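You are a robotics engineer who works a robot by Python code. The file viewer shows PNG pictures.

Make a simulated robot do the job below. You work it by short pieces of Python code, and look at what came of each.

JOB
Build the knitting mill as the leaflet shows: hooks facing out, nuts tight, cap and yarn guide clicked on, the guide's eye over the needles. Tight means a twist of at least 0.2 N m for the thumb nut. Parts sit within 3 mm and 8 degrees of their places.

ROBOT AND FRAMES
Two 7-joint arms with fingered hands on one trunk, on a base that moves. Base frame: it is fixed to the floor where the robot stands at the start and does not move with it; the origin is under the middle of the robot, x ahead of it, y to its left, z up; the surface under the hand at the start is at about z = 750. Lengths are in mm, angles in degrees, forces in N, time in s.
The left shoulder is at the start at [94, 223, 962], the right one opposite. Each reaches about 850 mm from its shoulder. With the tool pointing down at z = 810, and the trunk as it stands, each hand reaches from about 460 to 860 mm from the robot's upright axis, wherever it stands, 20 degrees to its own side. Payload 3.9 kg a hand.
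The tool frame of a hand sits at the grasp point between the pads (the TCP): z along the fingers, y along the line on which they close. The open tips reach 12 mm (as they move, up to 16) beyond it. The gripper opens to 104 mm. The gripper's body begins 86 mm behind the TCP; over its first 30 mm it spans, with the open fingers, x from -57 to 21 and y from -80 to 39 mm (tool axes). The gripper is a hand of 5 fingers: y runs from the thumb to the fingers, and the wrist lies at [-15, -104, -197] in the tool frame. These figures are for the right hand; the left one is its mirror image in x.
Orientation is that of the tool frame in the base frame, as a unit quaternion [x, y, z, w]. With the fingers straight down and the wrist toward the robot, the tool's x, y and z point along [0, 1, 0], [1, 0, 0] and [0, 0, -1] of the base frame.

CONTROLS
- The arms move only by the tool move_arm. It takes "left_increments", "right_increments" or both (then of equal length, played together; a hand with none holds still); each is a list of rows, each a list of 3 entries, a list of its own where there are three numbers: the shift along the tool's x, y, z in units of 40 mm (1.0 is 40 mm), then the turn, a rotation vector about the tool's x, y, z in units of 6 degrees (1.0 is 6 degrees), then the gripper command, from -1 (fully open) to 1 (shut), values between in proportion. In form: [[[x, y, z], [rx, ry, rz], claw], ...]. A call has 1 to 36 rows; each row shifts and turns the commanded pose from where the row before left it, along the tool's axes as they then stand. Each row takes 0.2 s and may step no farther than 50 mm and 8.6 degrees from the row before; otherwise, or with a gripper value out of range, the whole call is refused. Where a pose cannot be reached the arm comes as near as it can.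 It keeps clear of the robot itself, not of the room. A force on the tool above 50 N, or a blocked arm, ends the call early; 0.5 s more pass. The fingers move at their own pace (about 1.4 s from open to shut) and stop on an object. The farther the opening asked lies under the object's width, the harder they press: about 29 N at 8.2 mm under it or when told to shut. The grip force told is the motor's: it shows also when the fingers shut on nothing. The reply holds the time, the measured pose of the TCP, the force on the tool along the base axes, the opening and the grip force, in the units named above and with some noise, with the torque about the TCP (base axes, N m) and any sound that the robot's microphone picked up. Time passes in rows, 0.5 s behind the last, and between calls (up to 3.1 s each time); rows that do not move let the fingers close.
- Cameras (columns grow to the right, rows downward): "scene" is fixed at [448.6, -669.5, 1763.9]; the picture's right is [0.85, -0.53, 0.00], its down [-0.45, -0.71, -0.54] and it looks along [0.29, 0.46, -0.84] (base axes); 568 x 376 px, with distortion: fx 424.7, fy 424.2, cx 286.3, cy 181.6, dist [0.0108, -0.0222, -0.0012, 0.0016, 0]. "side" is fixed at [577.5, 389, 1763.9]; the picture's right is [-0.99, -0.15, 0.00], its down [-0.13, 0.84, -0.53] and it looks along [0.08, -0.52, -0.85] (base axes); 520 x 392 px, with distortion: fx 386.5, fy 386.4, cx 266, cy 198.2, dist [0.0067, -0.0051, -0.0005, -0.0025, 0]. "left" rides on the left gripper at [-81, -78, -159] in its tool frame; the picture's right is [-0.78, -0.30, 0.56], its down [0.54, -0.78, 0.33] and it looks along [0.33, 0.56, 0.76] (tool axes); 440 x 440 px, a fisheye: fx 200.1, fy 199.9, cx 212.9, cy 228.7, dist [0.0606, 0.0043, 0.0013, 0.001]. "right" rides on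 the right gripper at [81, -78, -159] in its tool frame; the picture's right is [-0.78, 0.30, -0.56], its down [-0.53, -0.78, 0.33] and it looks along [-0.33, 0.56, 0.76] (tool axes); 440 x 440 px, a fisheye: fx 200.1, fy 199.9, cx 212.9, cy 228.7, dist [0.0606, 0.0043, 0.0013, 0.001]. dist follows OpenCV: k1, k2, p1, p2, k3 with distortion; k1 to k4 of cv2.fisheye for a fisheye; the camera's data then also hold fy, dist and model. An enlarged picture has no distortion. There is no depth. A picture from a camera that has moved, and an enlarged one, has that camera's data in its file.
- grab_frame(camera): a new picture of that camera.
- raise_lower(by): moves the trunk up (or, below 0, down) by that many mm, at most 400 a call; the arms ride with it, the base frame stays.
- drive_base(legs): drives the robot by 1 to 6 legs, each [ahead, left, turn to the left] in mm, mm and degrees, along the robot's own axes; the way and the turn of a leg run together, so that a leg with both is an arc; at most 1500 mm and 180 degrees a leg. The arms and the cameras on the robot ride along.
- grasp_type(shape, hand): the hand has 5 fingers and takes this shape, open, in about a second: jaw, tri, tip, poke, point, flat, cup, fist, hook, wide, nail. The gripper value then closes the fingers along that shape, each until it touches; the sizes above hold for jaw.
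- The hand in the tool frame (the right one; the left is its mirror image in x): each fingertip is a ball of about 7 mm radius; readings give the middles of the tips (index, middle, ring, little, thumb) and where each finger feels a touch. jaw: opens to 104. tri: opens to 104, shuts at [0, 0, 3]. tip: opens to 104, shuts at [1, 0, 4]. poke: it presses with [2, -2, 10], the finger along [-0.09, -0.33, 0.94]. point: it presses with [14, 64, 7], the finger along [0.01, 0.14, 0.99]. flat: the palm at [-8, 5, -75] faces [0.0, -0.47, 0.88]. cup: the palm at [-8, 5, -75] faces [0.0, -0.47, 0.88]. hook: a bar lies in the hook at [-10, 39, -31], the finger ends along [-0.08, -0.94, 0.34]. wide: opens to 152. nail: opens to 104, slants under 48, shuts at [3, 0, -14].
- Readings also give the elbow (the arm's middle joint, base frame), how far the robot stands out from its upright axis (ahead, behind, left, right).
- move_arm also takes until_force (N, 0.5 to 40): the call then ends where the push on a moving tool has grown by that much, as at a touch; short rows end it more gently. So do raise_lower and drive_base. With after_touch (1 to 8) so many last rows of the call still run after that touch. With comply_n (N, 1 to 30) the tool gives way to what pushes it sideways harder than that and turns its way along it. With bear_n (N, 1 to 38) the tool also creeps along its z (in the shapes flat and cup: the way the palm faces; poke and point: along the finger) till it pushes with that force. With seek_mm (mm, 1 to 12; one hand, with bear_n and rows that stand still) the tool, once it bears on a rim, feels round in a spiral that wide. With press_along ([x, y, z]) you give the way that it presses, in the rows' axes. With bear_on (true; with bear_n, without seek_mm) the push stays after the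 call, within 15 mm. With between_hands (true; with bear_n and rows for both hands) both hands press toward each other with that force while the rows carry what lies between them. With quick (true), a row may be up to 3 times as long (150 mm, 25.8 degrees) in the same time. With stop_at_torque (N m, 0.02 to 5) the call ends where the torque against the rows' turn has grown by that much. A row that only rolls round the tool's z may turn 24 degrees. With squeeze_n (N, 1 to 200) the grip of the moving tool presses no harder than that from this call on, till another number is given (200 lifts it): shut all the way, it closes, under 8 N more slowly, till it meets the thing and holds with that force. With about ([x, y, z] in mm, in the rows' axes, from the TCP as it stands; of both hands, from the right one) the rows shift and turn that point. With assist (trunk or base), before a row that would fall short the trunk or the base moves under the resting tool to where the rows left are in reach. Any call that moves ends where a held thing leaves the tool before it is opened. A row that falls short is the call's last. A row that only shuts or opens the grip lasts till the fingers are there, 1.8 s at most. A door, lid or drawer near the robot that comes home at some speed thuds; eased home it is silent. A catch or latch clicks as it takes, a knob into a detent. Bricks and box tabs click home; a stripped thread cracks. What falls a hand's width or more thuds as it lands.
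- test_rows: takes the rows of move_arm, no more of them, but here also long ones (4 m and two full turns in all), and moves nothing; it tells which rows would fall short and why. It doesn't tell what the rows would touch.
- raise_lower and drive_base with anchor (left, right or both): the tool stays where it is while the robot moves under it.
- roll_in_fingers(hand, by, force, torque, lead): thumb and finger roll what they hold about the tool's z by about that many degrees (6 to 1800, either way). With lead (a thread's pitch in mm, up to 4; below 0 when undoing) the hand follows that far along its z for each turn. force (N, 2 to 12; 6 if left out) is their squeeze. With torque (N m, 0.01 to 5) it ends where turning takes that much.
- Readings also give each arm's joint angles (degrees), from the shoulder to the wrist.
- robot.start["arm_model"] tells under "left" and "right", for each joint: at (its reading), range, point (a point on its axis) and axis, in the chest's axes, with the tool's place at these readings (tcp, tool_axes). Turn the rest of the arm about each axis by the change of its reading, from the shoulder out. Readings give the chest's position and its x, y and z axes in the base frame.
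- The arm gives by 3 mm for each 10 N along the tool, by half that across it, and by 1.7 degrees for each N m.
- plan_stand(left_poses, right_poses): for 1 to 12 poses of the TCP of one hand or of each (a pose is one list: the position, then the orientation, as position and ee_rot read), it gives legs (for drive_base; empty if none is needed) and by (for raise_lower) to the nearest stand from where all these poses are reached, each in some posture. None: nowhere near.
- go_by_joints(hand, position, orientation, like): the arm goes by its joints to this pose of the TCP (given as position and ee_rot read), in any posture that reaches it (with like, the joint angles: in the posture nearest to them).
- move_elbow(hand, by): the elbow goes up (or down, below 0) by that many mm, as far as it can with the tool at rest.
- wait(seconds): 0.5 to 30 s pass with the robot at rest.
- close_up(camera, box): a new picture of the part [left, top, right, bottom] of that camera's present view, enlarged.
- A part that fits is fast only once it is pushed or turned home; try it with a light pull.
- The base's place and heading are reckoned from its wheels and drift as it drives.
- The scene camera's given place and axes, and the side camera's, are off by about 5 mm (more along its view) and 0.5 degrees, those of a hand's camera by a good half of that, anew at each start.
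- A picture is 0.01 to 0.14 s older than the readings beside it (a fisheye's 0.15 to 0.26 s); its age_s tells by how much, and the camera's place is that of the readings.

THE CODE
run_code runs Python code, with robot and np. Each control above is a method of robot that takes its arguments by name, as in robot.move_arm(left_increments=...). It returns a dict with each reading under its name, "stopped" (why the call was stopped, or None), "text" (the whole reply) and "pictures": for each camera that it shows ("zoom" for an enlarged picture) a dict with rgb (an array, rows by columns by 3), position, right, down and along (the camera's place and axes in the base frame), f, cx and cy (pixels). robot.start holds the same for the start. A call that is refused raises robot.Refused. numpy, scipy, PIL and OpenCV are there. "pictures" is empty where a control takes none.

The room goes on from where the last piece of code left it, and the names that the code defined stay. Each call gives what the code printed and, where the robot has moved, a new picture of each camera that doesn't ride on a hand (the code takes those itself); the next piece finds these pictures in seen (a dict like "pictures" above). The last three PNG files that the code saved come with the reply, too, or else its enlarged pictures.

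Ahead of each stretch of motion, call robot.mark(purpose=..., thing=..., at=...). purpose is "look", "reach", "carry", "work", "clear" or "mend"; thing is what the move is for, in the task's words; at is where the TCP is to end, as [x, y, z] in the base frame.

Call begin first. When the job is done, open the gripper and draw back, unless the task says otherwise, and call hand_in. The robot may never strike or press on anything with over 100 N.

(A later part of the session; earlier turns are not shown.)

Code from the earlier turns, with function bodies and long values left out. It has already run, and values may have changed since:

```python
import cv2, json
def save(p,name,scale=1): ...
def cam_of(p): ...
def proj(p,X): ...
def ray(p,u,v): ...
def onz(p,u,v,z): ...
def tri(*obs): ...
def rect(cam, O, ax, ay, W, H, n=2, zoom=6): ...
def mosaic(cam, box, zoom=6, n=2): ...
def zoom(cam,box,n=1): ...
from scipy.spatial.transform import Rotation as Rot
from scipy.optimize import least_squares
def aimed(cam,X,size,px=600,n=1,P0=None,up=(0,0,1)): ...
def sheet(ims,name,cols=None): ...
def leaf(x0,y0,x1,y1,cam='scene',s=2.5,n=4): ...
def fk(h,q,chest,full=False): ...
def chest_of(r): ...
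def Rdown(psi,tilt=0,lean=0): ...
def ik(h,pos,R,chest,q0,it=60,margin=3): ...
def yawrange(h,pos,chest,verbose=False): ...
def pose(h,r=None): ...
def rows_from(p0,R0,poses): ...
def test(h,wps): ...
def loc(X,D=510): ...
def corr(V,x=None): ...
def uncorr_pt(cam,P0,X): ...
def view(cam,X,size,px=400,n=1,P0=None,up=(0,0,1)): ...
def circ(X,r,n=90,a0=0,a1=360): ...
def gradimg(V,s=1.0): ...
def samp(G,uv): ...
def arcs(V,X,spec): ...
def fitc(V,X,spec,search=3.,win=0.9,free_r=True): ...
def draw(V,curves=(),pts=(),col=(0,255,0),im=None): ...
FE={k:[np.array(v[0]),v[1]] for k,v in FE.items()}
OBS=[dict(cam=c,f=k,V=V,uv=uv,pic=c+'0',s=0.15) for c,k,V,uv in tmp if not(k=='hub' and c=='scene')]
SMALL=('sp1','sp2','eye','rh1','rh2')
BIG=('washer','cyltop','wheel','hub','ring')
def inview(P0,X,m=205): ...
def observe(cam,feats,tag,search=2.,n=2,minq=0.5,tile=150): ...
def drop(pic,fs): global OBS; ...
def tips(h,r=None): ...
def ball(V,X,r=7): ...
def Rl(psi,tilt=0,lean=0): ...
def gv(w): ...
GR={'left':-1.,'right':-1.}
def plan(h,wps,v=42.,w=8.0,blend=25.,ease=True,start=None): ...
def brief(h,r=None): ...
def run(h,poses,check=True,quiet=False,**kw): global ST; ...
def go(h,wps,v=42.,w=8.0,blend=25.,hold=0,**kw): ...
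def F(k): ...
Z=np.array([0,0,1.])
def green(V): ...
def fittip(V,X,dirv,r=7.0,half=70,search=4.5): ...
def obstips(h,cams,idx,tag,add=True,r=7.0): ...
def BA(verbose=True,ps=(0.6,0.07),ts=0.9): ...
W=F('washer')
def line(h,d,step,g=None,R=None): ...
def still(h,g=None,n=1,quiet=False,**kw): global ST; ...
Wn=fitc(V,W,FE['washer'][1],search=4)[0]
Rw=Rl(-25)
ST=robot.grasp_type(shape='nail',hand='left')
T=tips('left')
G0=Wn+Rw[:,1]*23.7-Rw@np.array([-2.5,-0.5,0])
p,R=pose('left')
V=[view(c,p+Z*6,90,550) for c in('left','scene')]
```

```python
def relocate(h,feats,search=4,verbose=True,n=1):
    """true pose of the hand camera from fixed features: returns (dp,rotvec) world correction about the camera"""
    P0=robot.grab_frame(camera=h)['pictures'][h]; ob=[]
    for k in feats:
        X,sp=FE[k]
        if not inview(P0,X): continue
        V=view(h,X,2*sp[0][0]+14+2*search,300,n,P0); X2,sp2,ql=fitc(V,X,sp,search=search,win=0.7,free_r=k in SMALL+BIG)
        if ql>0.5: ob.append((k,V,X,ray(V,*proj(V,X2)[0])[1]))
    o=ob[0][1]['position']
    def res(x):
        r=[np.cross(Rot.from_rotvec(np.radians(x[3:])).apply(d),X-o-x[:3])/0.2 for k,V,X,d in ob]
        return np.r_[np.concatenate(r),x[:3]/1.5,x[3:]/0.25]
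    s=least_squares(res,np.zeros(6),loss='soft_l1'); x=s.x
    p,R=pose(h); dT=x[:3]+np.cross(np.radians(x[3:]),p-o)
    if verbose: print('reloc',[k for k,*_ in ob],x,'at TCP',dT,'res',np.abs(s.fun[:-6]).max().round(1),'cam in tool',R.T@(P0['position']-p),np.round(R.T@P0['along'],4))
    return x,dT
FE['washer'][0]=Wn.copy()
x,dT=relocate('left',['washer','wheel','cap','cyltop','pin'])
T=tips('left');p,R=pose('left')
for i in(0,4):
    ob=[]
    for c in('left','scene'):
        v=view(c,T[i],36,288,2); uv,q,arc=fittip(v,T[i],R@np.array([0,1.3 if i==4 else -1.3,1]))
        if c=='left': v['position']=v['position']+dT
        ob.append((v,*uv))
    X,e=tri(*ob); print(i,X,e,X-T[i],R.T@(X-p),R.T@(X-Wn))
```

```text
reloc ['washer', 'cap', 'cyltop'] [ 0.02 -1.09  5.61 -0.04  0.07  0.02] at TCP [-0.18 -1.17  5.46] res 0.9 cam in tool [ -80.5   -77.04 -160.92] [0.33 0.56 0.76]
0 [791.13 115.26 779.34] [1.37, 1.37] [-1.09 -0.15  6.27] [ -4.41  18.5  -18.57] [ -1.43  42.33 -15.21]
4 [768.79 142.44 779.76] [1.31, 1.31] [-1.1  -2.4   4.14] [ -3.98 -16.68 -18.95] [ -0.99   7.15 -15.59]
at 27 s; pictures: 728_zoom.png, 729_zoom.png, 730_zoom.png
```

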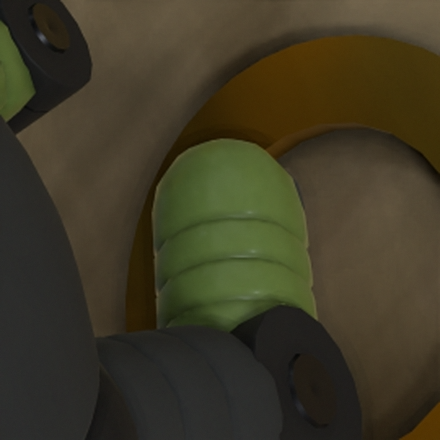

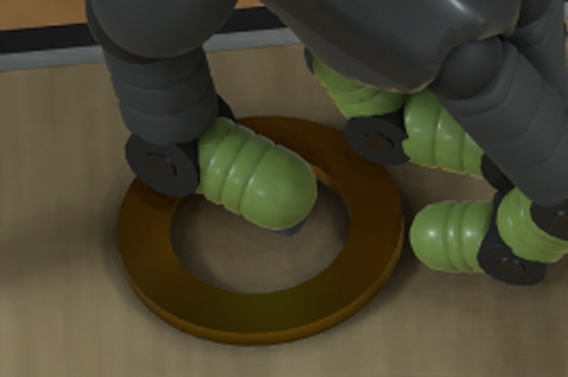

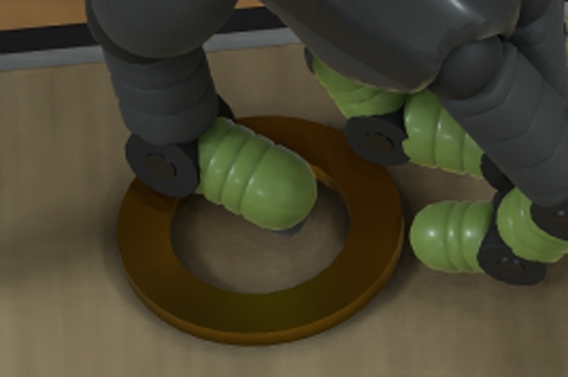

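```python
OBS=[o for o in OBS if o['pic']!='left_c']
ST=robot.wait(seconds=0.5); brief('left')
x,dT=relocate('left',['washer','wheel','cap','cyltop','pin'])
T=tips('left');p,R=pose('left')
for i in(0,4):
    ob=[]
    for c in('left','scene'):
        v=view(c,T[i],36,288,2); uv,q,arc=fittip(v,T[i],R@np.array([0,1.3 if i==4 else -1.3,1]))
        if c=='left': v['position']=v['position']+dT
        ob.append((v,*uv))
    X,e=tri(*ob); print(i,X,e,X-T[i],R.T@(X-p),R.T@(X-Wn))
ims=observe('left',['wheel','cyltop','cap','pin'],'c',search=2.5); sheet(ims,'a.png')
```

```text
left t 27.8 p [782.6 132.4 760.9] psi -25.1 z [0.1 0.1] F [-0.2, -0.2, -0.1] [0.08, -0.33, -0.13] T [0.01, -0.03, 0.01] w 20.3 gf 0.1 []
reloc ['washer', 'cap', 'cyltop'] [ 0.13 -0.48 -0.64 -0.01  0.02 -0.03] at TCP [ 0.07 -0.57 -0.69] res 0.1 cam in tool [ -80.5   -77.18 -160.82] [0.33 0.56 0.76]
0 [791.07 116.69 775.52] [0.09, 0.09] [-1.18  1.16  2.35] [ -3.65  17.45 -14.65] [ -0.65  41.21 -11.39]
4 [768.43 143.55 776.49] [0.03, 0.03] [-1.44 -1.37  0.77] [ -3.58 -17.68 -15.57] [ -0.58   6.08 -12.31]
left cyltop [1. 0.] q0.89; cap [0.3 0.2] q0.97
at 28 s; pictures: scene, side, a.png
```

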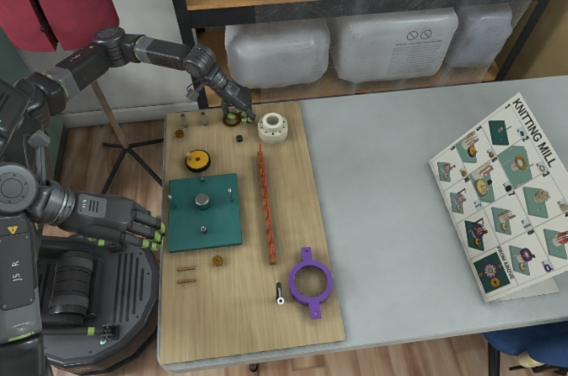

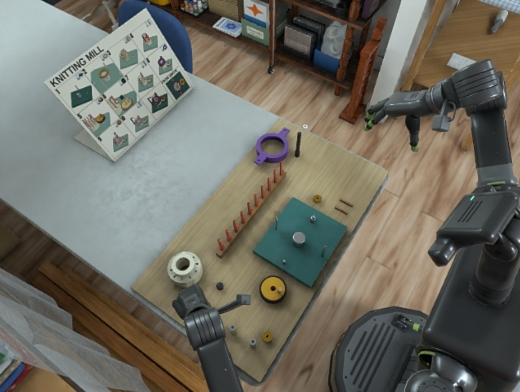

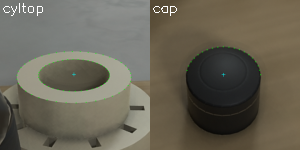

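```python
run('left',line('left',[0,0,-10],3.4),until_force=2.5)
still('left',None,2,bear_n=3)
still('left',1.0,1,squeeze_n=5,bear_n=3)
print(ST['left_fingertips'])
p,R=pose('left')
sheet([view(c,p+Z*6,90,450) for c in('left','scene')],'a.png')
```

```text
left t 29.2 p [783.  132.  753.4] psi -25.2 z [0.1 0. ] F [-0.6, -0.4, 1.6]  T [0.01, -0.01, -0.03] w 20.5 gf 0.0 ['left_touch: [[-6.6, 12.7, -7.2], -, -, -, -]', "left joints allow a turn about the tool's z of: [110.0, -190.0]", "stopped in row 3 (left hand): the force on the tool changed by as much as was asked; the commanded pose now lies on the row's line, as far along as the tool got"]
   err [ 0.4 -0.4  2.5] rows 3
left t 29.9 p [783.2 131.8 752.9] psi -25.1 z [0.1 0. ] F [0.1, 1.2, 1.3] [-0.83, -0.29, 0.97] T [-0.01, 0.04, 0.02] w 21.1 gf 0.0 ['left_touch: [[-6.5, 13.2, -7.2], -, -, -, [-2.8, -17.8, -7.2]]', "left joints allow a turn about the tool's z of: [110.0, -190.0]"]
left t 30.6 p [783.5 132.2 751.5] psi -25.1 z [-0.1 -0.3] F [0.8, -2.0, 2.1]  T [-0.01, -0.02, 0.01] w 11.6 gf 0.1 ['left_touch: [[-5.4, 9.3, -7.0], -, -, -, -]', "left joints allow a turn about the tool's z of: [110.0, -190.0]"]
[[-4.5, 12.6, -13.7], [8.7, -4.1, -46.9], [24.9, -7.7, -54.3], [35.7, -8.6, -62.0], [-2.2, -13.3, -15.1]]
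at 31 s; pictures: scene, side, a.png
```

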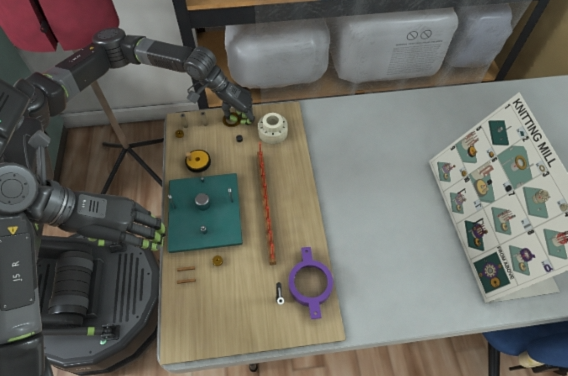

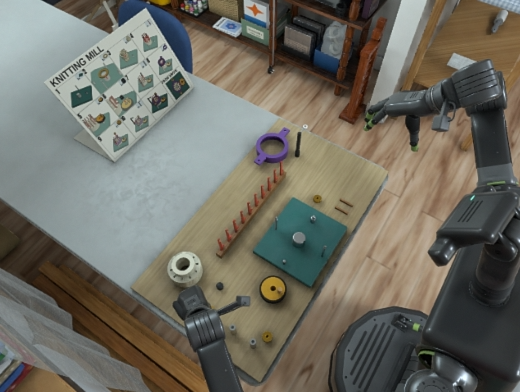

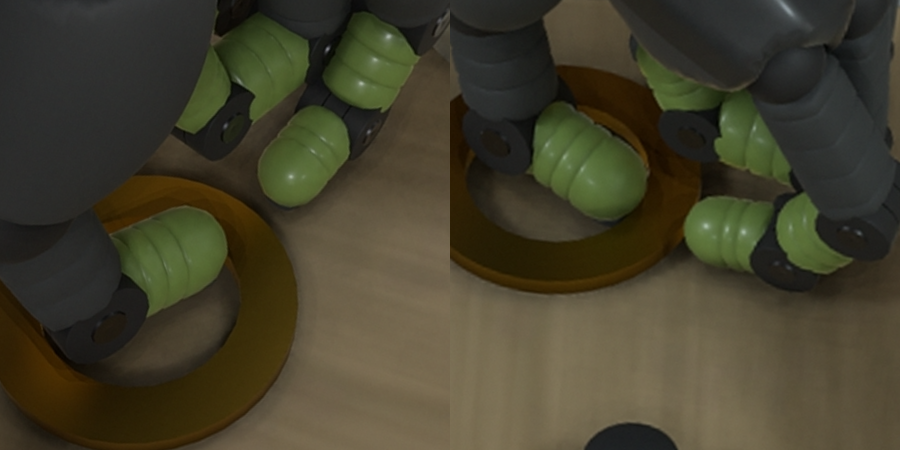

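```python
still('left',1.0,4,squeeze_n=5,bear_n=3)
print(ST['left_fingertips'])
p,R=pose('left')
sheet([view(c,p+Z*6,90,450) for c in('left','scene')],'a.png')
```

```text
left t 32.0 p [783.7 132.3 751.7] psi -25.1 z [-0.1 -0.3] F [0.9, -1.4, 2.7] [1.42, -0.87, 3.47] T [-0.03, 0.0, 0.03] w 6.1 gf 4.9 ['left_touch: [[-2.3, 5.9, -8.6], -, -, -, [-1.0, -6.1, -10.4]]', "left joints allow a turn about the tool's z of: [110.0, -190.0]"]
[[-4.8, 8.5, -14.6], [8.6, -3.8, -55.0], [24.7, -7.2, -61.6], [35.6, -8.0, -68.3], [-3.0, -11.9, -15.7]]
at 32 s; pictures: scene, side, a.png
```

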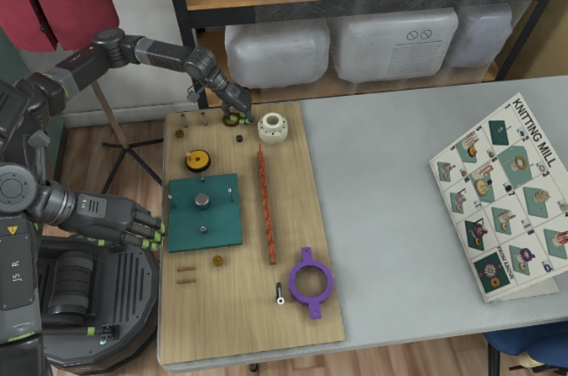

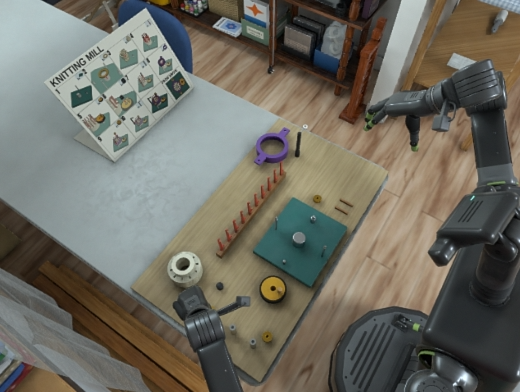

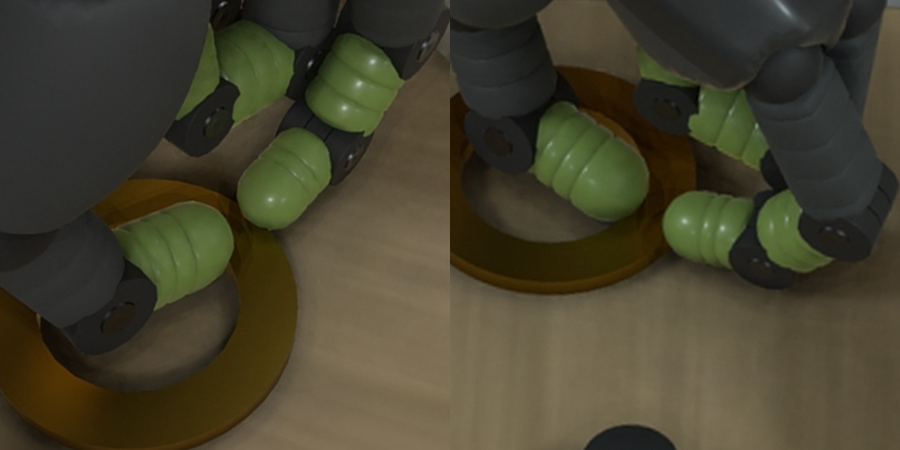

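```python
robot.mark(purpose='carry',thing='washer',at=(F('hub')+[10,-20,-8]).tolist())
ps=line('left',[0,0,24],8); run('left',ps+ps[-1:]*2)
print(ST['left_fingertips'])
p,R=pose('left')
sheet([view(c,p+Z*6-R[:,1]*15,100,500) for c in('left','scene')],'a.png')
```

```text
left t 33.1 p [783.1 132.6 773.6] psi -25.1 z [-0.2 -0.2] F [0.6, -0.8, -0.5] [0.01, 0.17, -0.07] T [-0.03, -0.02, 0.01] w 4.6 gf 4.6 ['left_touch: [[-0.4, 1.3, -9.4], -, -, -, [-0.5, -7.0, -6.6]]', "left joints allow a turn about the tool's z of: [100.0, -190.0]"]
   err [-0.6  0.3 -2.1] rows 5
[[-4.6, 8.2, -13.7], [8.9, -2.5, -57.6], [25.4, -5.7, -64.1], [37.3, -5.7, -68.7], [-1.8, -12.3, -15.2]]
at 33 s; pictures: scene, side, a.png
```

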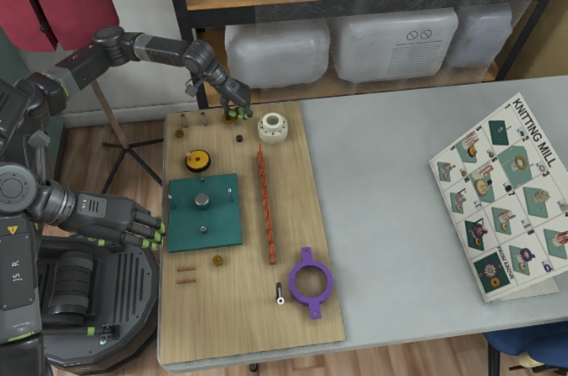

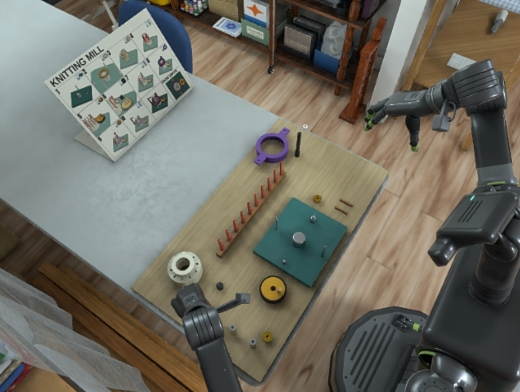

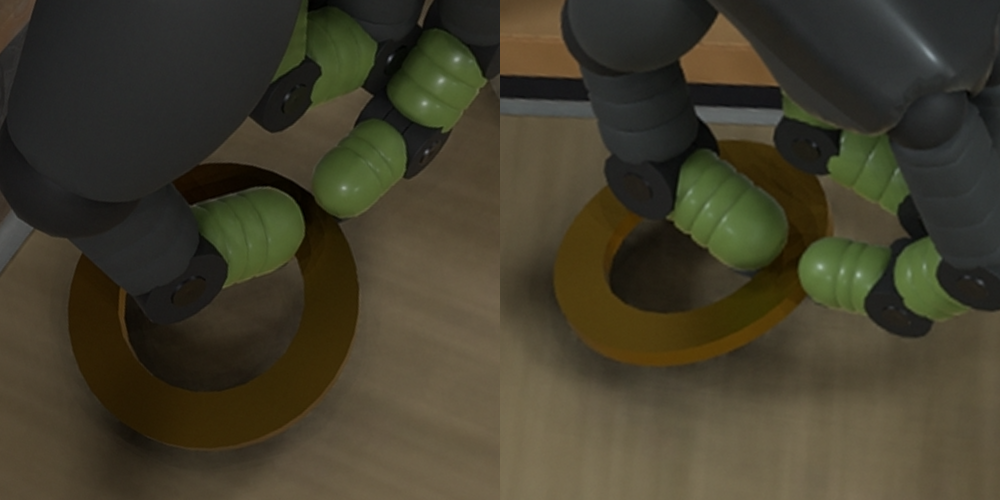

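```python
def ringpts(c,n,r,m=72):
    n=np.array(n,float); n/=np.linalg.norm(n); e1=np.cross([0,1.,0],n); e1/=np.linalg.norm(e1); e2=np.cross(n,e1); t=np.linspace(0,2*np.pi,m,endpoint=False)
    N=np.cos(t)[:,None]*e1+np.sin(t)[:,None]*e2; return c+r*N,N,np.cross(n,N)
def body_edges(V,c,n,spec):
    """spec rows: (r,dz,part) ; part far/near/all is judged per view"""
    n=n/np.linalg.norm(n); P=[];T=[]
    for r,dz,part in spec:
        p,N,t=ringpts(c+n*dz,n,r); s=((V['position']-p)*N).sum(1)
        m=np.ones(len(p),bool) if part=='all' else (s>0 if part=='near' else s<0)
        P.append(p[m]);T.append(t[m])
    return np.vstack(P),np.vstack(T)
def fitbody(Vs,c,n,spec,wins=(3,2,1.2,.8,.6),masks=None,tiltsd=20.,possd=30.):
    c=np.array(c,float); n=np.array(n,float)/np.linalg.norm(n); c0=c.copy(); n0=n.copy()
    Gs=[gradimg(V,max(1,0.25*V['f']/np.linalg.norm(c-V['position']))) for V in Vs]
    for win in wins:
        JJ=[];DD=[];tot=0
        for k,(V,(gx,gy)) in enumerate(zip(Vs,Gs)):
            ppm=V['f']/np.linalg.norm(c-V['position']); P,T=body_edges(V,c,n,spec); uv=proj(V,P); t=proj(V,P+.05*T)-uv; t/=np.linalg.norm(t,axis=1,keepdims=True); nn=np.stack([-t[:,1],t[:,0]],1)
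            ts=np.linspace(-win*ppm,win*ppm,41); q=uv[:,None]+ts[None,:,None]*nn[:,None]
            g=np.linalg.norm(samp(gx,q)*nn[:,None,0,None]+samp(gy,q)*nn[:,None,1,None],axis=-1); kk=g.argmax(1); ok=(kk>0)&(kk<40)&(g.max(1)>0.3*np.median(g.max(1)))
            if masks is not None: ok&=samp(masks[k].astype(np.float32),uv[None])[0]>0.5
            mv=[np.tile(e,(len(P),1)) for e in np.eye(3)]+[np.cross(np.radians(e),P-c) for e in np.eye(3)[:2]]
            J=np.array([((proj(V,P+.1*m)-uv)*nn).sum(1)*10/ppm for m in mv]).T
            JJ.append(J[ok]);DD.append(ts[kk][ok]/ppm); tot+=len(P)
        J=np.vstack(JJ);d=np.concatenate(DD);w=np.ones(len(d)); Lm=np.diag([1/possd**2]*3+[1/tiltsd**2]*2)*0.3**2*10
        off=np.r_[c0-c,np.degrees(np.cross(n,n0))[:2]]
        for _ in range(10):
            x=np.linalg.solve(J.T@(J*w[:,None])+Lm,J.T@(w*d)+Lm@off); rs=d-J@x; w=1/(1+(rs/(0.25*win))**2)
        c=c+x[:3]; n=Rot.from_rotvec(np.radians([x[3],x[4],0])).apply(n)
    return c,n,w.sum()/tot
def brown(V):
    a=V['rgb'].astype(np.float32)+1; m=(a[...,2]/a[...,0]<0.4)&(a[...,1]/a[...,0]<0.9); return cv2.dilate(m.astype(np.uint8),np.ones((9,9)))
WSP=[(28.85,0,'far'),(18.5,0,'near'),(28.85,-4,'near'),(18.5,-4,'far')]
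Vs=[view(c,p+Z*2-R[:,1]*22,80,500,2) for c in('left','scene')]
best=None
for tl in(15,25,35):
    n0=R@np.array([0,-np.sin(np.radians(tl)),-np.cos(np.radians(tl))]); c0=p+R@np.array([-3,-2-23.7*np.cos(np.radians(tl)),-11+23.7*np.sin(np.radians(tl))])
    o=fitbody(Vs,c0,n0,WSP,masks=[brown(v) for v in Vs]); print(o)
    if best is None or o[2]>best[2]: best=o
c,n,q=best; print('in tool',R.T@(c-p),R.T@n,'tilt',np.degrees(np.arccos(n[2])),'lowest',ringpts(c-4*n,n,28.85)[0][:,2].min())
sheet([draw(v,[body_edges(v,c,n,WSP)[0]]) for v in Vs],'a.png')
```

```text
(array([763.59, 151.8 , 777.28]), array([-0.26,  0.16,  0.95]), np.float64(0.4270807098946953))
(array([764.93, 151.55, 774.74]), array([-0.24,  0.28,  0.93]), np.float64(0.19548894996539268))
(array([770.58, 150.46, 765.85]), array([-0.42,  0.3 ,  0.86]), np.float64(0.19392920568904617))
in tool [ -2.51 -27.26  -3.68] [-0.1  -0.29 -0.95] tilt 17.915110923509722 lowest 764.6001884217358
at 33 s; pictures: a.png
```

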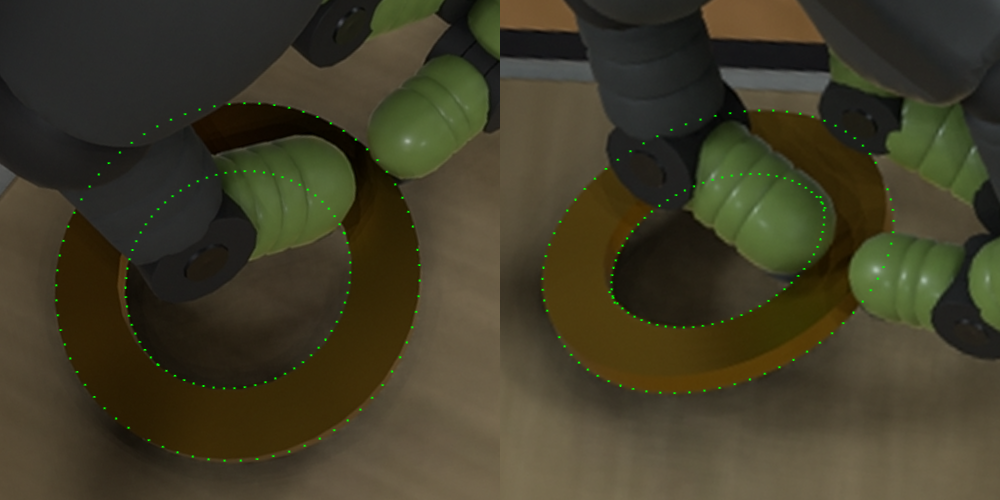

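```python
ct,nt=R.T@(c-p),R.T@n
def level(Rh,nt):
    a=Rh@nt; ax=np.cross(a,Z); s=np.linalg.norm(ax)
    return Rh if s<1e-9 else Rot.from_rotvec(ax/s*np.arctan2(s,a@Z)).as_matrix()@Rh
Rt=level(Rl(18),nt); HUB=F('hub')
pt=HUB+Z*(4+12)-Rt@ct
mid=Rot.from_matrix([R,Rt]); from scipy.spatial.transform import Slerp
def slerp(A,B,t): return Slerp([0,1],Rot.from_matrix([A,B]))(t).as_matrix()
robot.mark(purpose='carry',thing='washer',at=(pt-Z*14).tolist())
go('left',[(p+Z*60+(pt-p)*[.1,.1,0],slerp(R,Rt,.15),None),(np.r_[(pt+(p-pt)*.1)[:2],875],slerp(R,Rt,.93),None),(pt,Rt,None)],v=30,w=6,blend=40,hold=2)
p,R=pose('left'); c=p+R@ct; n=R@nt
Vs=[view(cm,c-Z*5,100,500,2) for cm in('left','scene','right')]
c,n,q=fitbody(Vs[:2],c,n,WSP,masks=[brown(v) for v in Vs]); print(q,'in tool',R.T@(c-p),R.T@n,'n',n*57.3,'c-hub',c-HUB,ST['left_elbow'])
sheet([draw(v,[body_edges(v,c,n,WSP)[0],circ(HUB,16,40)]) for v in Vs],'a.png')
```

```text
left t 37.5 p [581.5 -87.6 815.3] psi 17.0 z [-16.8  -3.6] F [0.0, 0.4, -0.7] [0.09, -0.18, -0.72] T [0.0, 0.0, 0.0] w 3.8 gf 5.3 ['left_touch: [[-0.8, 3.0, -8.6], -, -, -, [0.1, -7.3, -7.3]]', "left joints allow a turn about the tool's z of: [180.0, -110.0]"]
   err [ 0.44 -0.14  1.32] rows 16
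0.2767061749141731 in tool [ -1.81 -24.61   0.67] [-0.43 -0.12 -0.9 ] n [  6.01 -20.08  53.33] c-hub [ 1.65 -0.02 12.12] [602.0, 244.7, 975.0]
at 38 s; pictures: scene, side, a.png
```

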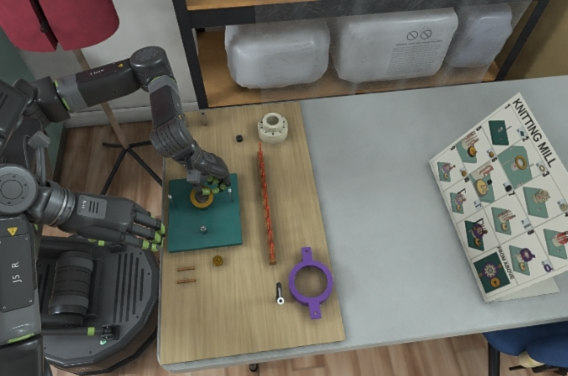

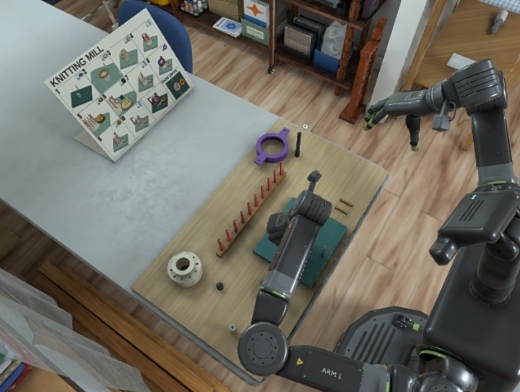

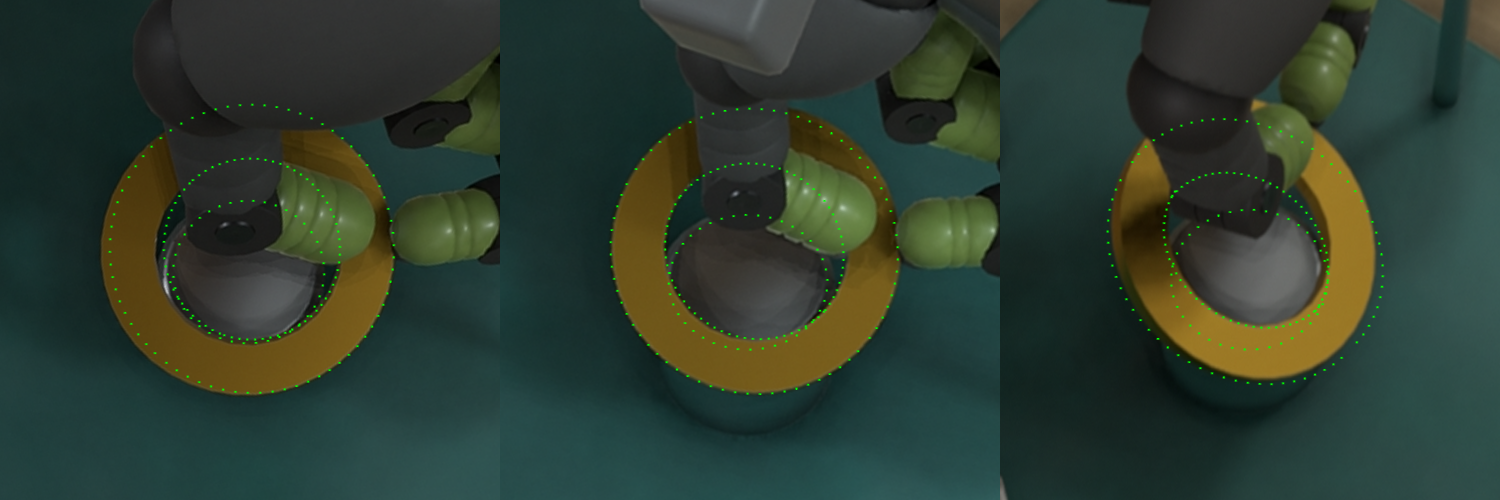

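```python
def shift(V,x):
    W=dict(V); Rw=Rot.from_rotvec(np.radians(x[3:])).as_matrix(); W['position']=V['position']+x[:3]
    for k in('right','down','along'): W[k]=Rw@V[k]
    return W
xl,dl=relocate('left',['stud1','stud2','axle','pin','nutR','ring','cyltop','wheel','cap','rh1','rh2'],search=2.5)
xr,dr=relocate('right',['stud1','stud2','axle','pin','nutR','ring','cyltop','wheel','cap','rh1','rh2'],search=2.5)
Vs=[shift(Vs[0],xl),Vs[1],shift(Vs[2],xr)]; Ms=[brown(v) for v in Vs]
def multifit(Vs,c,n,spec,Ms,N=25,sp=2.,sa=8.):
    best=None; rng=np.random.default_rng(0)
    for i in range(N):
        c0,n0=(c,n) if best is None or i%2 else best[:2]
        o=fitbody(Vs,c0+rng.normal(0,sp,3)*(i>0),Rot.from_rotvec(np.radians(rng.normal(0,sa,3))*(i>0)).apply(n0),spec,masks=Ms)
        if best is None or o[2]>best[2]: best=o
    return best
c,n,q=multifit(Vs,c,n,WSP,Ms); print(q,'in tool',R.T@(c-p),R.T@n,'n',n*57.3,'c-hub',c-HUB)
sheet([draw(v,[body_edges(v,c,n,WSP)[0],circ(HUB,16,40)]) for v in Vs],'a.png')
```

```text
reloc ['stud1', 'stud2', 'nutR', 'ring', 'cyltop', 'rh1'] [ 2.25  0.77 -0.98  0.01  0.08  0.11] at TCP [ 1.85  0.87 -1.03] res 0.9 cam in tool [ -81.81  -78.93 -160.45] [0.33 0.55 0.76]
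reloc ['stud2', 'axle', 'pin', 'nutR', 'ring', 'wheel', 'rh1', 'rh2'] [ 0.74 -0.04 -0.69 -0.1   0.18 -0.  ] at TCP [ 0.23 -0.33 -0.6 ] res 2.7 cam in tool [  82.06  -77.55 -159.63] [-0.33  0.56  0.76]
0.457153119594927 in tool [ -2.71 -24.95  -0.58] [-0.58 -0.23 -0.78] n [ -2.96 -28.23  49.77] c-hub [ 1.6  -0.78 13.5 ]
at 38 s; pictures: a.png
```

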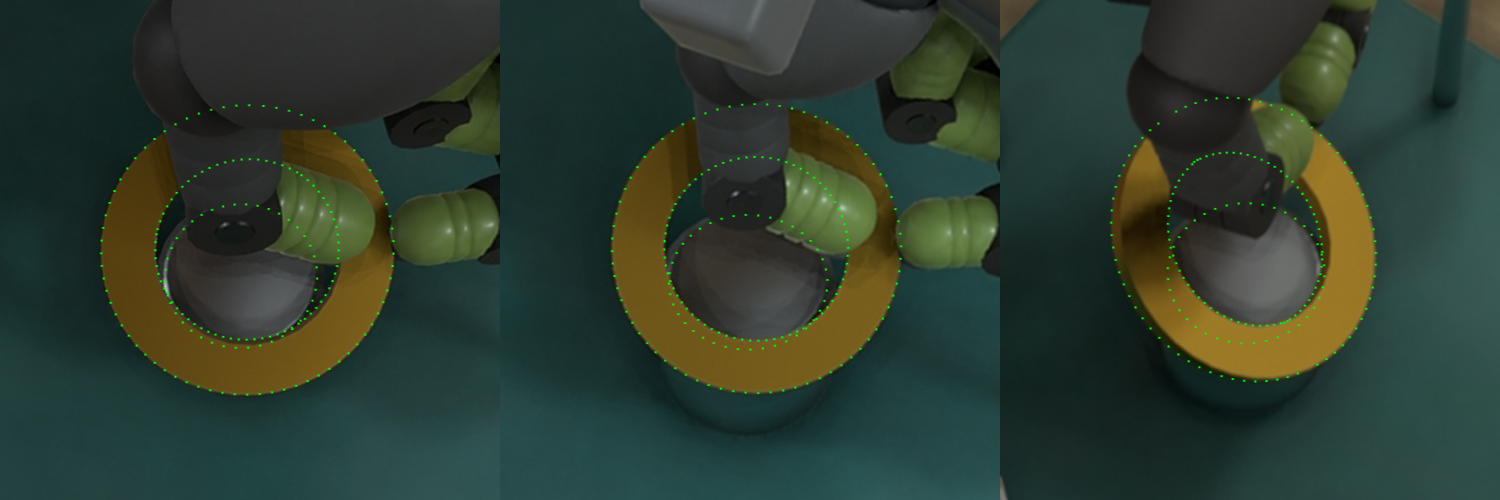

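```python
ps=line('left',[-1.7,-0.4,-7],2.4); run('left',ps+ps[-1:]*2,until_force=3)
p,R=pose('left'); c=HUB+[0,0,6.5]; n=np.array([0,-.25,.97])
def hubviews(c,size=90,px=500):
    xl,dl=relocate('left',['stud1','stud2','nutR','ring','cyltop','rh1'],search=2.5)
    return [shift(view('left',c,size,px,2),xl),view('scene',c,size,px,2),shift(view('right',c,size,px,2),xr)]
Vs=hubviews(c); Ms=[brown(v) for v in Vs]
c,n,q=multifit(Vs,c,n,WSP,Ms); print(q,'in tool',R.T@(c-p),R.T@n,'n',n*57.3,'c-hub',c-HUB,c-2*n-HUB)
sheet([draw(v,[body_edges(v,c,n,WSP)[0],circ(HUB,16,40)]) for v in Vs],'a.png')
```

```text
left t 38.9 p [579.4 -88.2 807.5] psi 17.0 z [-16.8  -3.6] F [0.3, 0.3, -0.6] [0.43, -0.21, -0.23] T [0.01, 0.01, 0.03] w 4.2 gf 5.0 ['left_touch: [[-0.1, 3.0, -7.7], -, -, -, [-0.3, -6.7, -7.2]]', "left joints allow a turn about the tool's z of: [180.0, -110.0]"]
   err [-0.4 -0.2 -0.8] rows 6
reloc ['stud1', 'stud2', 'nutR', 'ring', 'cyltop', 'rh1'] [ 2.13  1.78 -0.88  0.03  0.09  0.05] at TCP [ 1.79  1.9  -0.9 ] res 1.0 cam in tool [ -81.75  -77.29 -161.26] [0.33 0.55 0.76]
0.3734345795871116 in tool [ -3.68 -24.38  -3.38] [-0.41 -0.3  -0.86] n [ -4.31 -17.87  54.27] c-hub [ 0.76 -2.24  8.3 ] [ 0.91 -1.61  6.41]
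at 39 s; pictures: scene, side, a.png
```

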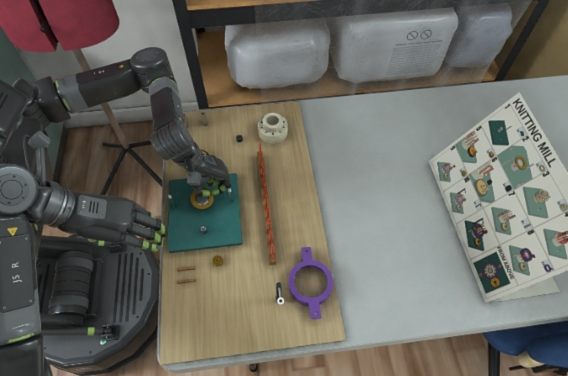

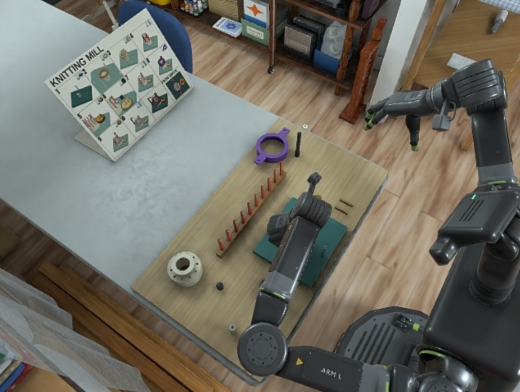

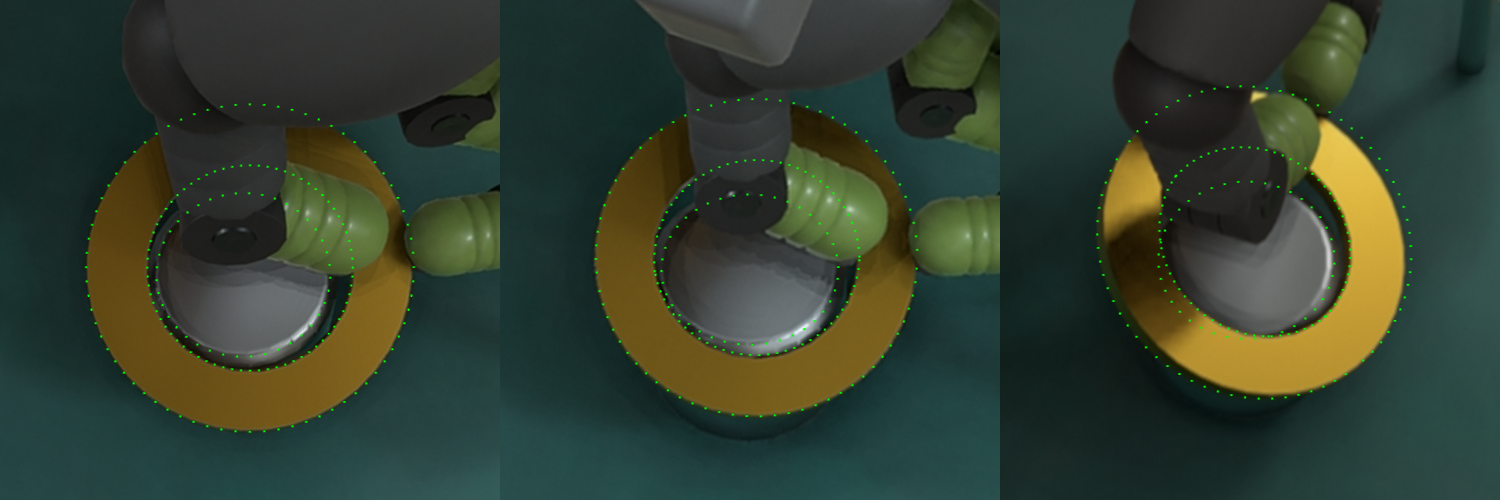

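```python
ps=line('left',[-0.6,0.6,-9],2.3); run('left',ps,until_force=2.5)
ST=robot.wait(seconds=0.5)
p,R=pose('left'); c=HUB+[0,0,2]; n=np.array([0,-.15,.97])
Vs=hubviews(c); Ms=[brown(v) for v in Vs]
c,n,q=multifit(Vs,c,n,WSP,Ms,N=40); print(q,'in tool',R.T@(c-p),R.T@n,'n',n*57.3,'c-hub',c-HUB,c-2*n-HUB)
sheet([draw(v,[body_edges(v,c,n,WSP)[0][::2]]) for v in Vs],'a.png')
```

```text
left t 40.6 p [580.  -88.3 799.9] psi 17.0 z [-17.   -3.6] F [-0.9, -1.6, 0.5]  T [0.01, 0.0, 0.04] w 4.2 gf 4.7 ['left_touch: [[0.0, 2.5, -8.3], -, -, -, [0.9, -8.4, -6.9]]', "left joints allow a turn about the tool's z of: [180.0, -110.0]", "stopped in row 4 (left hand): the force on the tool changed by as much as was asked; the commanded pose now lies on the row's line, as far along as the tool got"]
   err [ 1.2 -0.7  1.4] rows 4
reloc ['stud1', 'stud2', 'nutR', 'cyltop', 'rh1'] [ 2.18  2.62 -1.76  0.02  0.11  0.09] at TCP [ 1.75  2.75 -1.81] res 0.7 cam in tool [ -81.88  -78.57 -160.66] [0.33 0.55 0.76]
0.3855369312675606 in tool [ -2.69 -25.06  -2.04] [-0.38 -0.24 -0.89] n [ -0.36 -16.49  54.87] c-hub [ 0.42 -1.26 -0.38] [ 0.43 -0.68 -2.3 ]
at 41 s; pictures: scene, side, a.png
```

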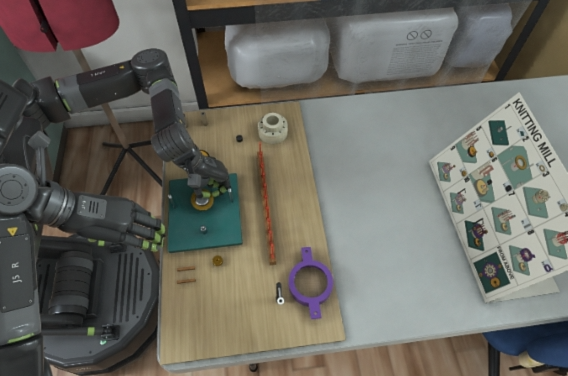

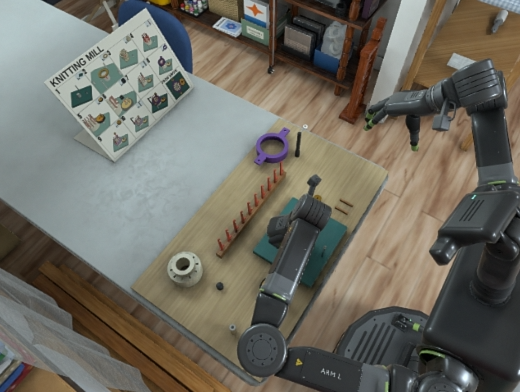

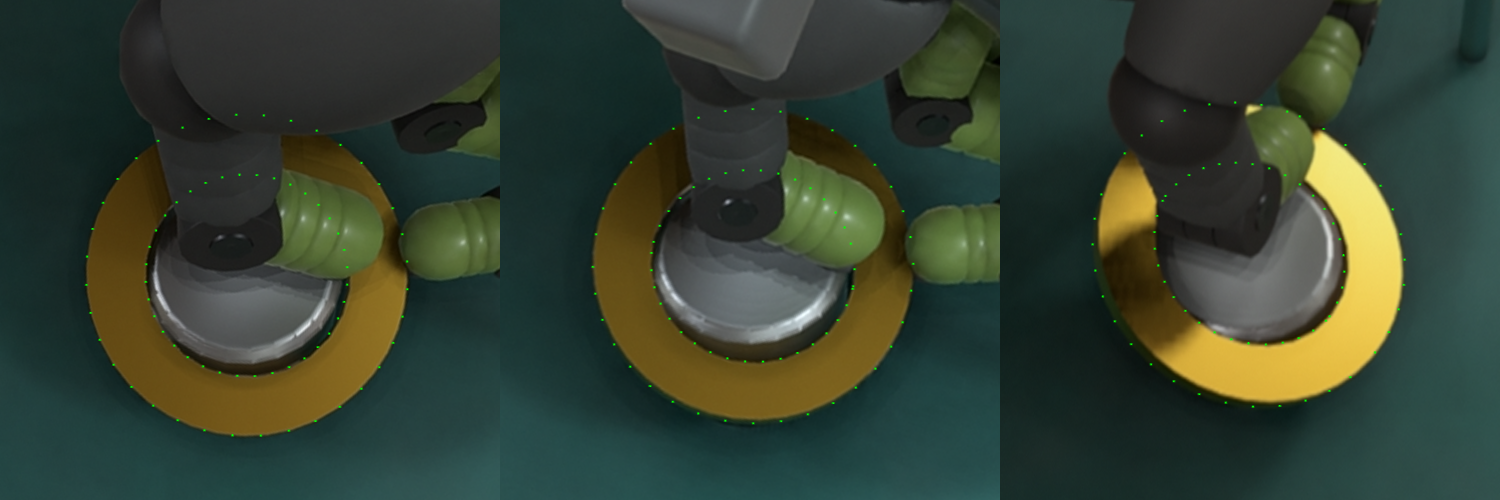

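```python
robot.mark(purpose='clear',thing='washer',at=(p+Z*25).tolist())
run('left',[(p+Z*0.5,R,gv(16)),(p+Z*1,R,gv(18)),(p+Z*4,R,gv(20)),(p+Z*14,R,gv(22)),(p+Z*25,R,gv(22)),(p+Z*25,R,gv(22)),(p+Z*25,R,gv(22))])
Vs=[view(cm,HUB-Z*15,100,450,1) for cm in('left','scene','right')]
sheet(Vs,'a.png')
```

```text
left t 43.5 p [579.5 -86.1 824. ] psi 17.0 z [-16.8  -3.6] F [-0.1, 0.5, -0.5] [0.13, 0.35, 0.21] T [-0.02, 0.01, -0.01] w 20.5 gf 0.1 ["left joints allow a turn about the tool's z of: [170.0, -110.0]"]
   err [-0.5  2.1 -1. ] rows 7
at 44 s; pictures: scene, side, a.png
```

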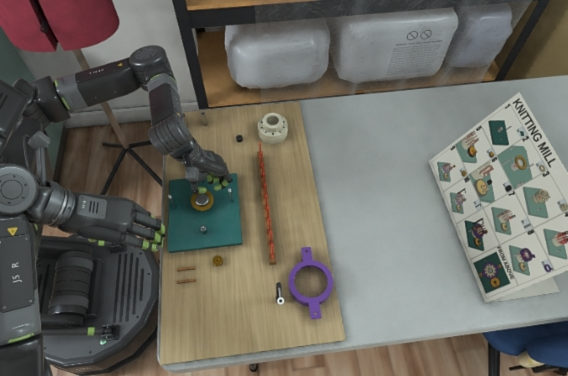

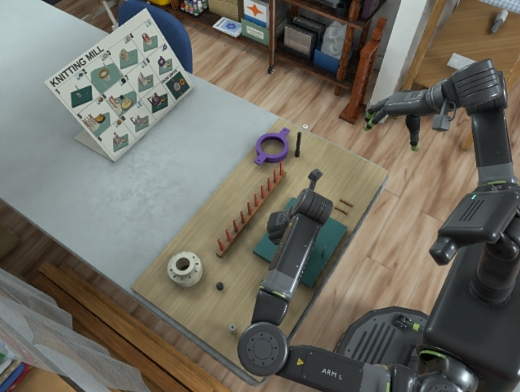

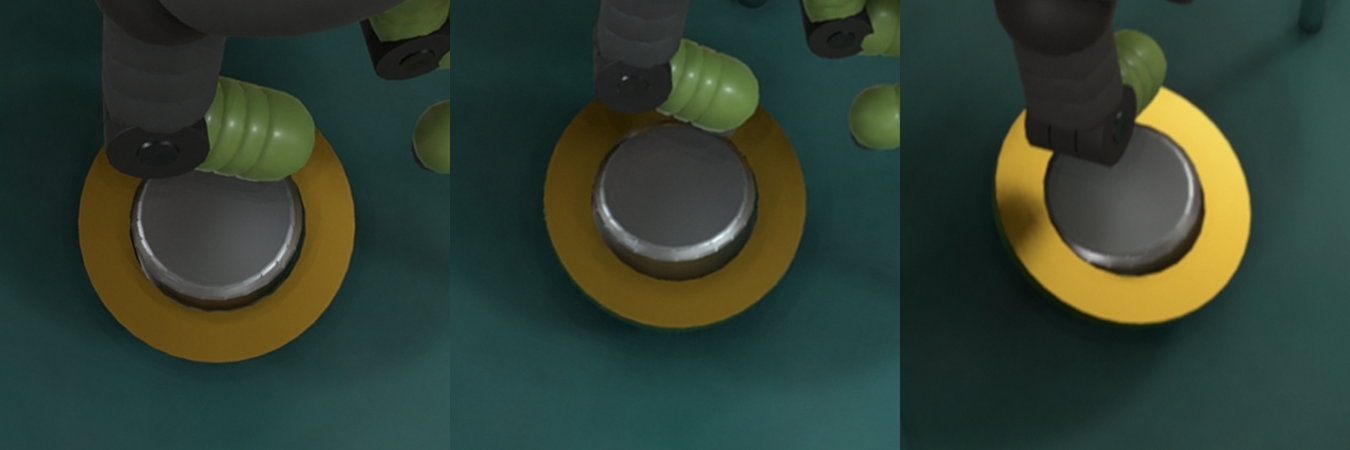

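```python
p,R=pose('left'); c=HUB+[0,-1,-1]; n=np.array([0,-.28,.96])
Vs=hubviews(c); Ms=[brown(v) for v in Vs]
WSP=[(28.85,0,'far'),(18.5,0,'near'),(28.85,0,'near'),(28.85,-4,'near')]
c,n,q=multifit(Vs,c,n,WSP[:3],Ms,N=40,sp=1.5,sa=5); print(q,'n',n*57.3,'c-hub',c-HUB,c-2*n-HUB)
sheet([draw(v,[body_edges(v,c,n,WSP)[0][::2],circ(HUB,16,30)]) for v in Vs],'a.png')
```

```text
reloc ['stud1', 'stud2', 'nutR', 'ring', 'cyltop', 'rh1'] [ 2.64  2.35 -1.26  0.02  0.09 -0.01] at TCP [ 2.36  2.4  -1.31] res 0.9 cam in tool [ -82.98  -78.22 -161.28] [0.33 0.55 0.76]
0.5257210874045145 n [ -1.13 -17.24  54.63] c-hub [-0.18 -1.   -2.9 ] [-0.15 -0.4  -4.81]
at 44 s; pictures: a.png
```

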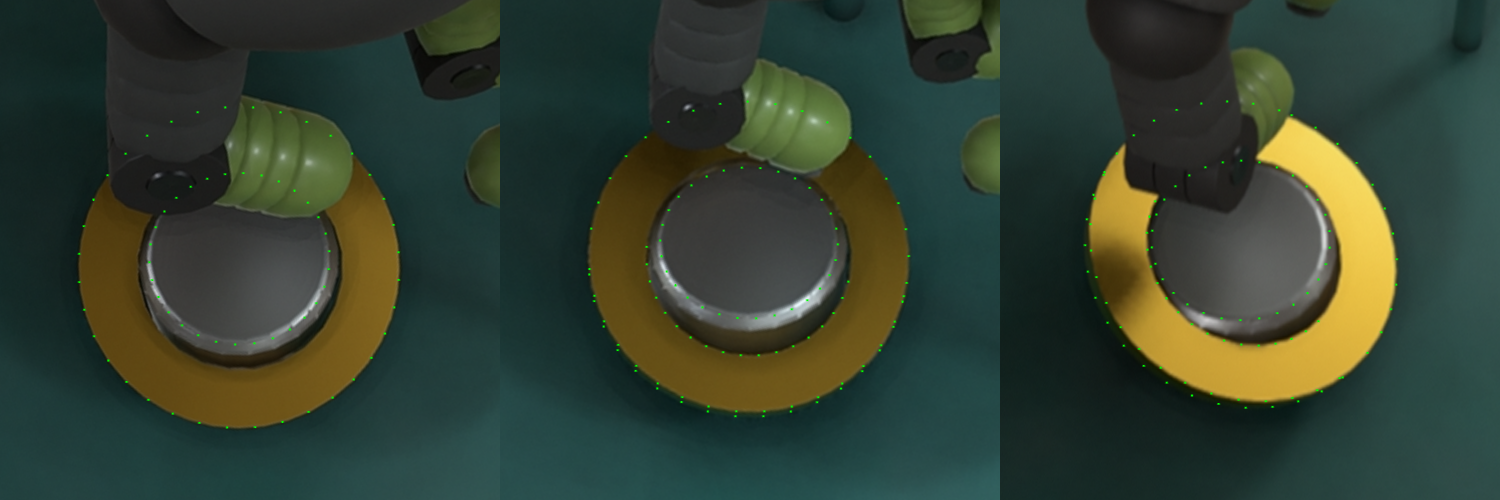

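```python
nail=np.array([-3.5,5,-7]); Rp=R
pp=HUB+np.array([1.7,26,9])-Rp@nail-np.array([0.7,0.7,0])
robot.mark(purpose='mend',thing='washer',at=(pp-Z*9).tolist())
go('left',[(pp+Z*5,Rp,gv(2)),(pp,Rp,gv(2))],v=15,blend=8,hold=1)
run('left',line('left',[0,0,-10],2.5),until_force=5)
Vs=[view(cm,HUB-Z*15,100,450,1) for cm in('left','scene','right')]
sheet(Vs,'a.png')
```

```text
left t 45.0 p [551.6 -60.4 812.6] psi 17.0 z [-16.8  -3.6] F [0.1, 0.3, 0.7]  T [0.0, -0.01, -0.02] w 0.0 gf 0.6 ["left joints allow a turn about the tool's z of: [240.0, -120.0]"]
   err [ 0.96 -3.09 -0.51] rows 5
left t 46.4 p [550.1 -60.1 804.1] psi 17.6 z [-17.   -3.7] F [0.1, -0.1, 0.7]  T [0.0, -0.04, -0.01] w 0.0 gf 5.3 ["left joints allow a turn about the tool's z of: [240.0, -120.0]"]
   err [-1.5  0.3  1.5] rows 4
at 46 s; pictures: scene, side, a.png
```

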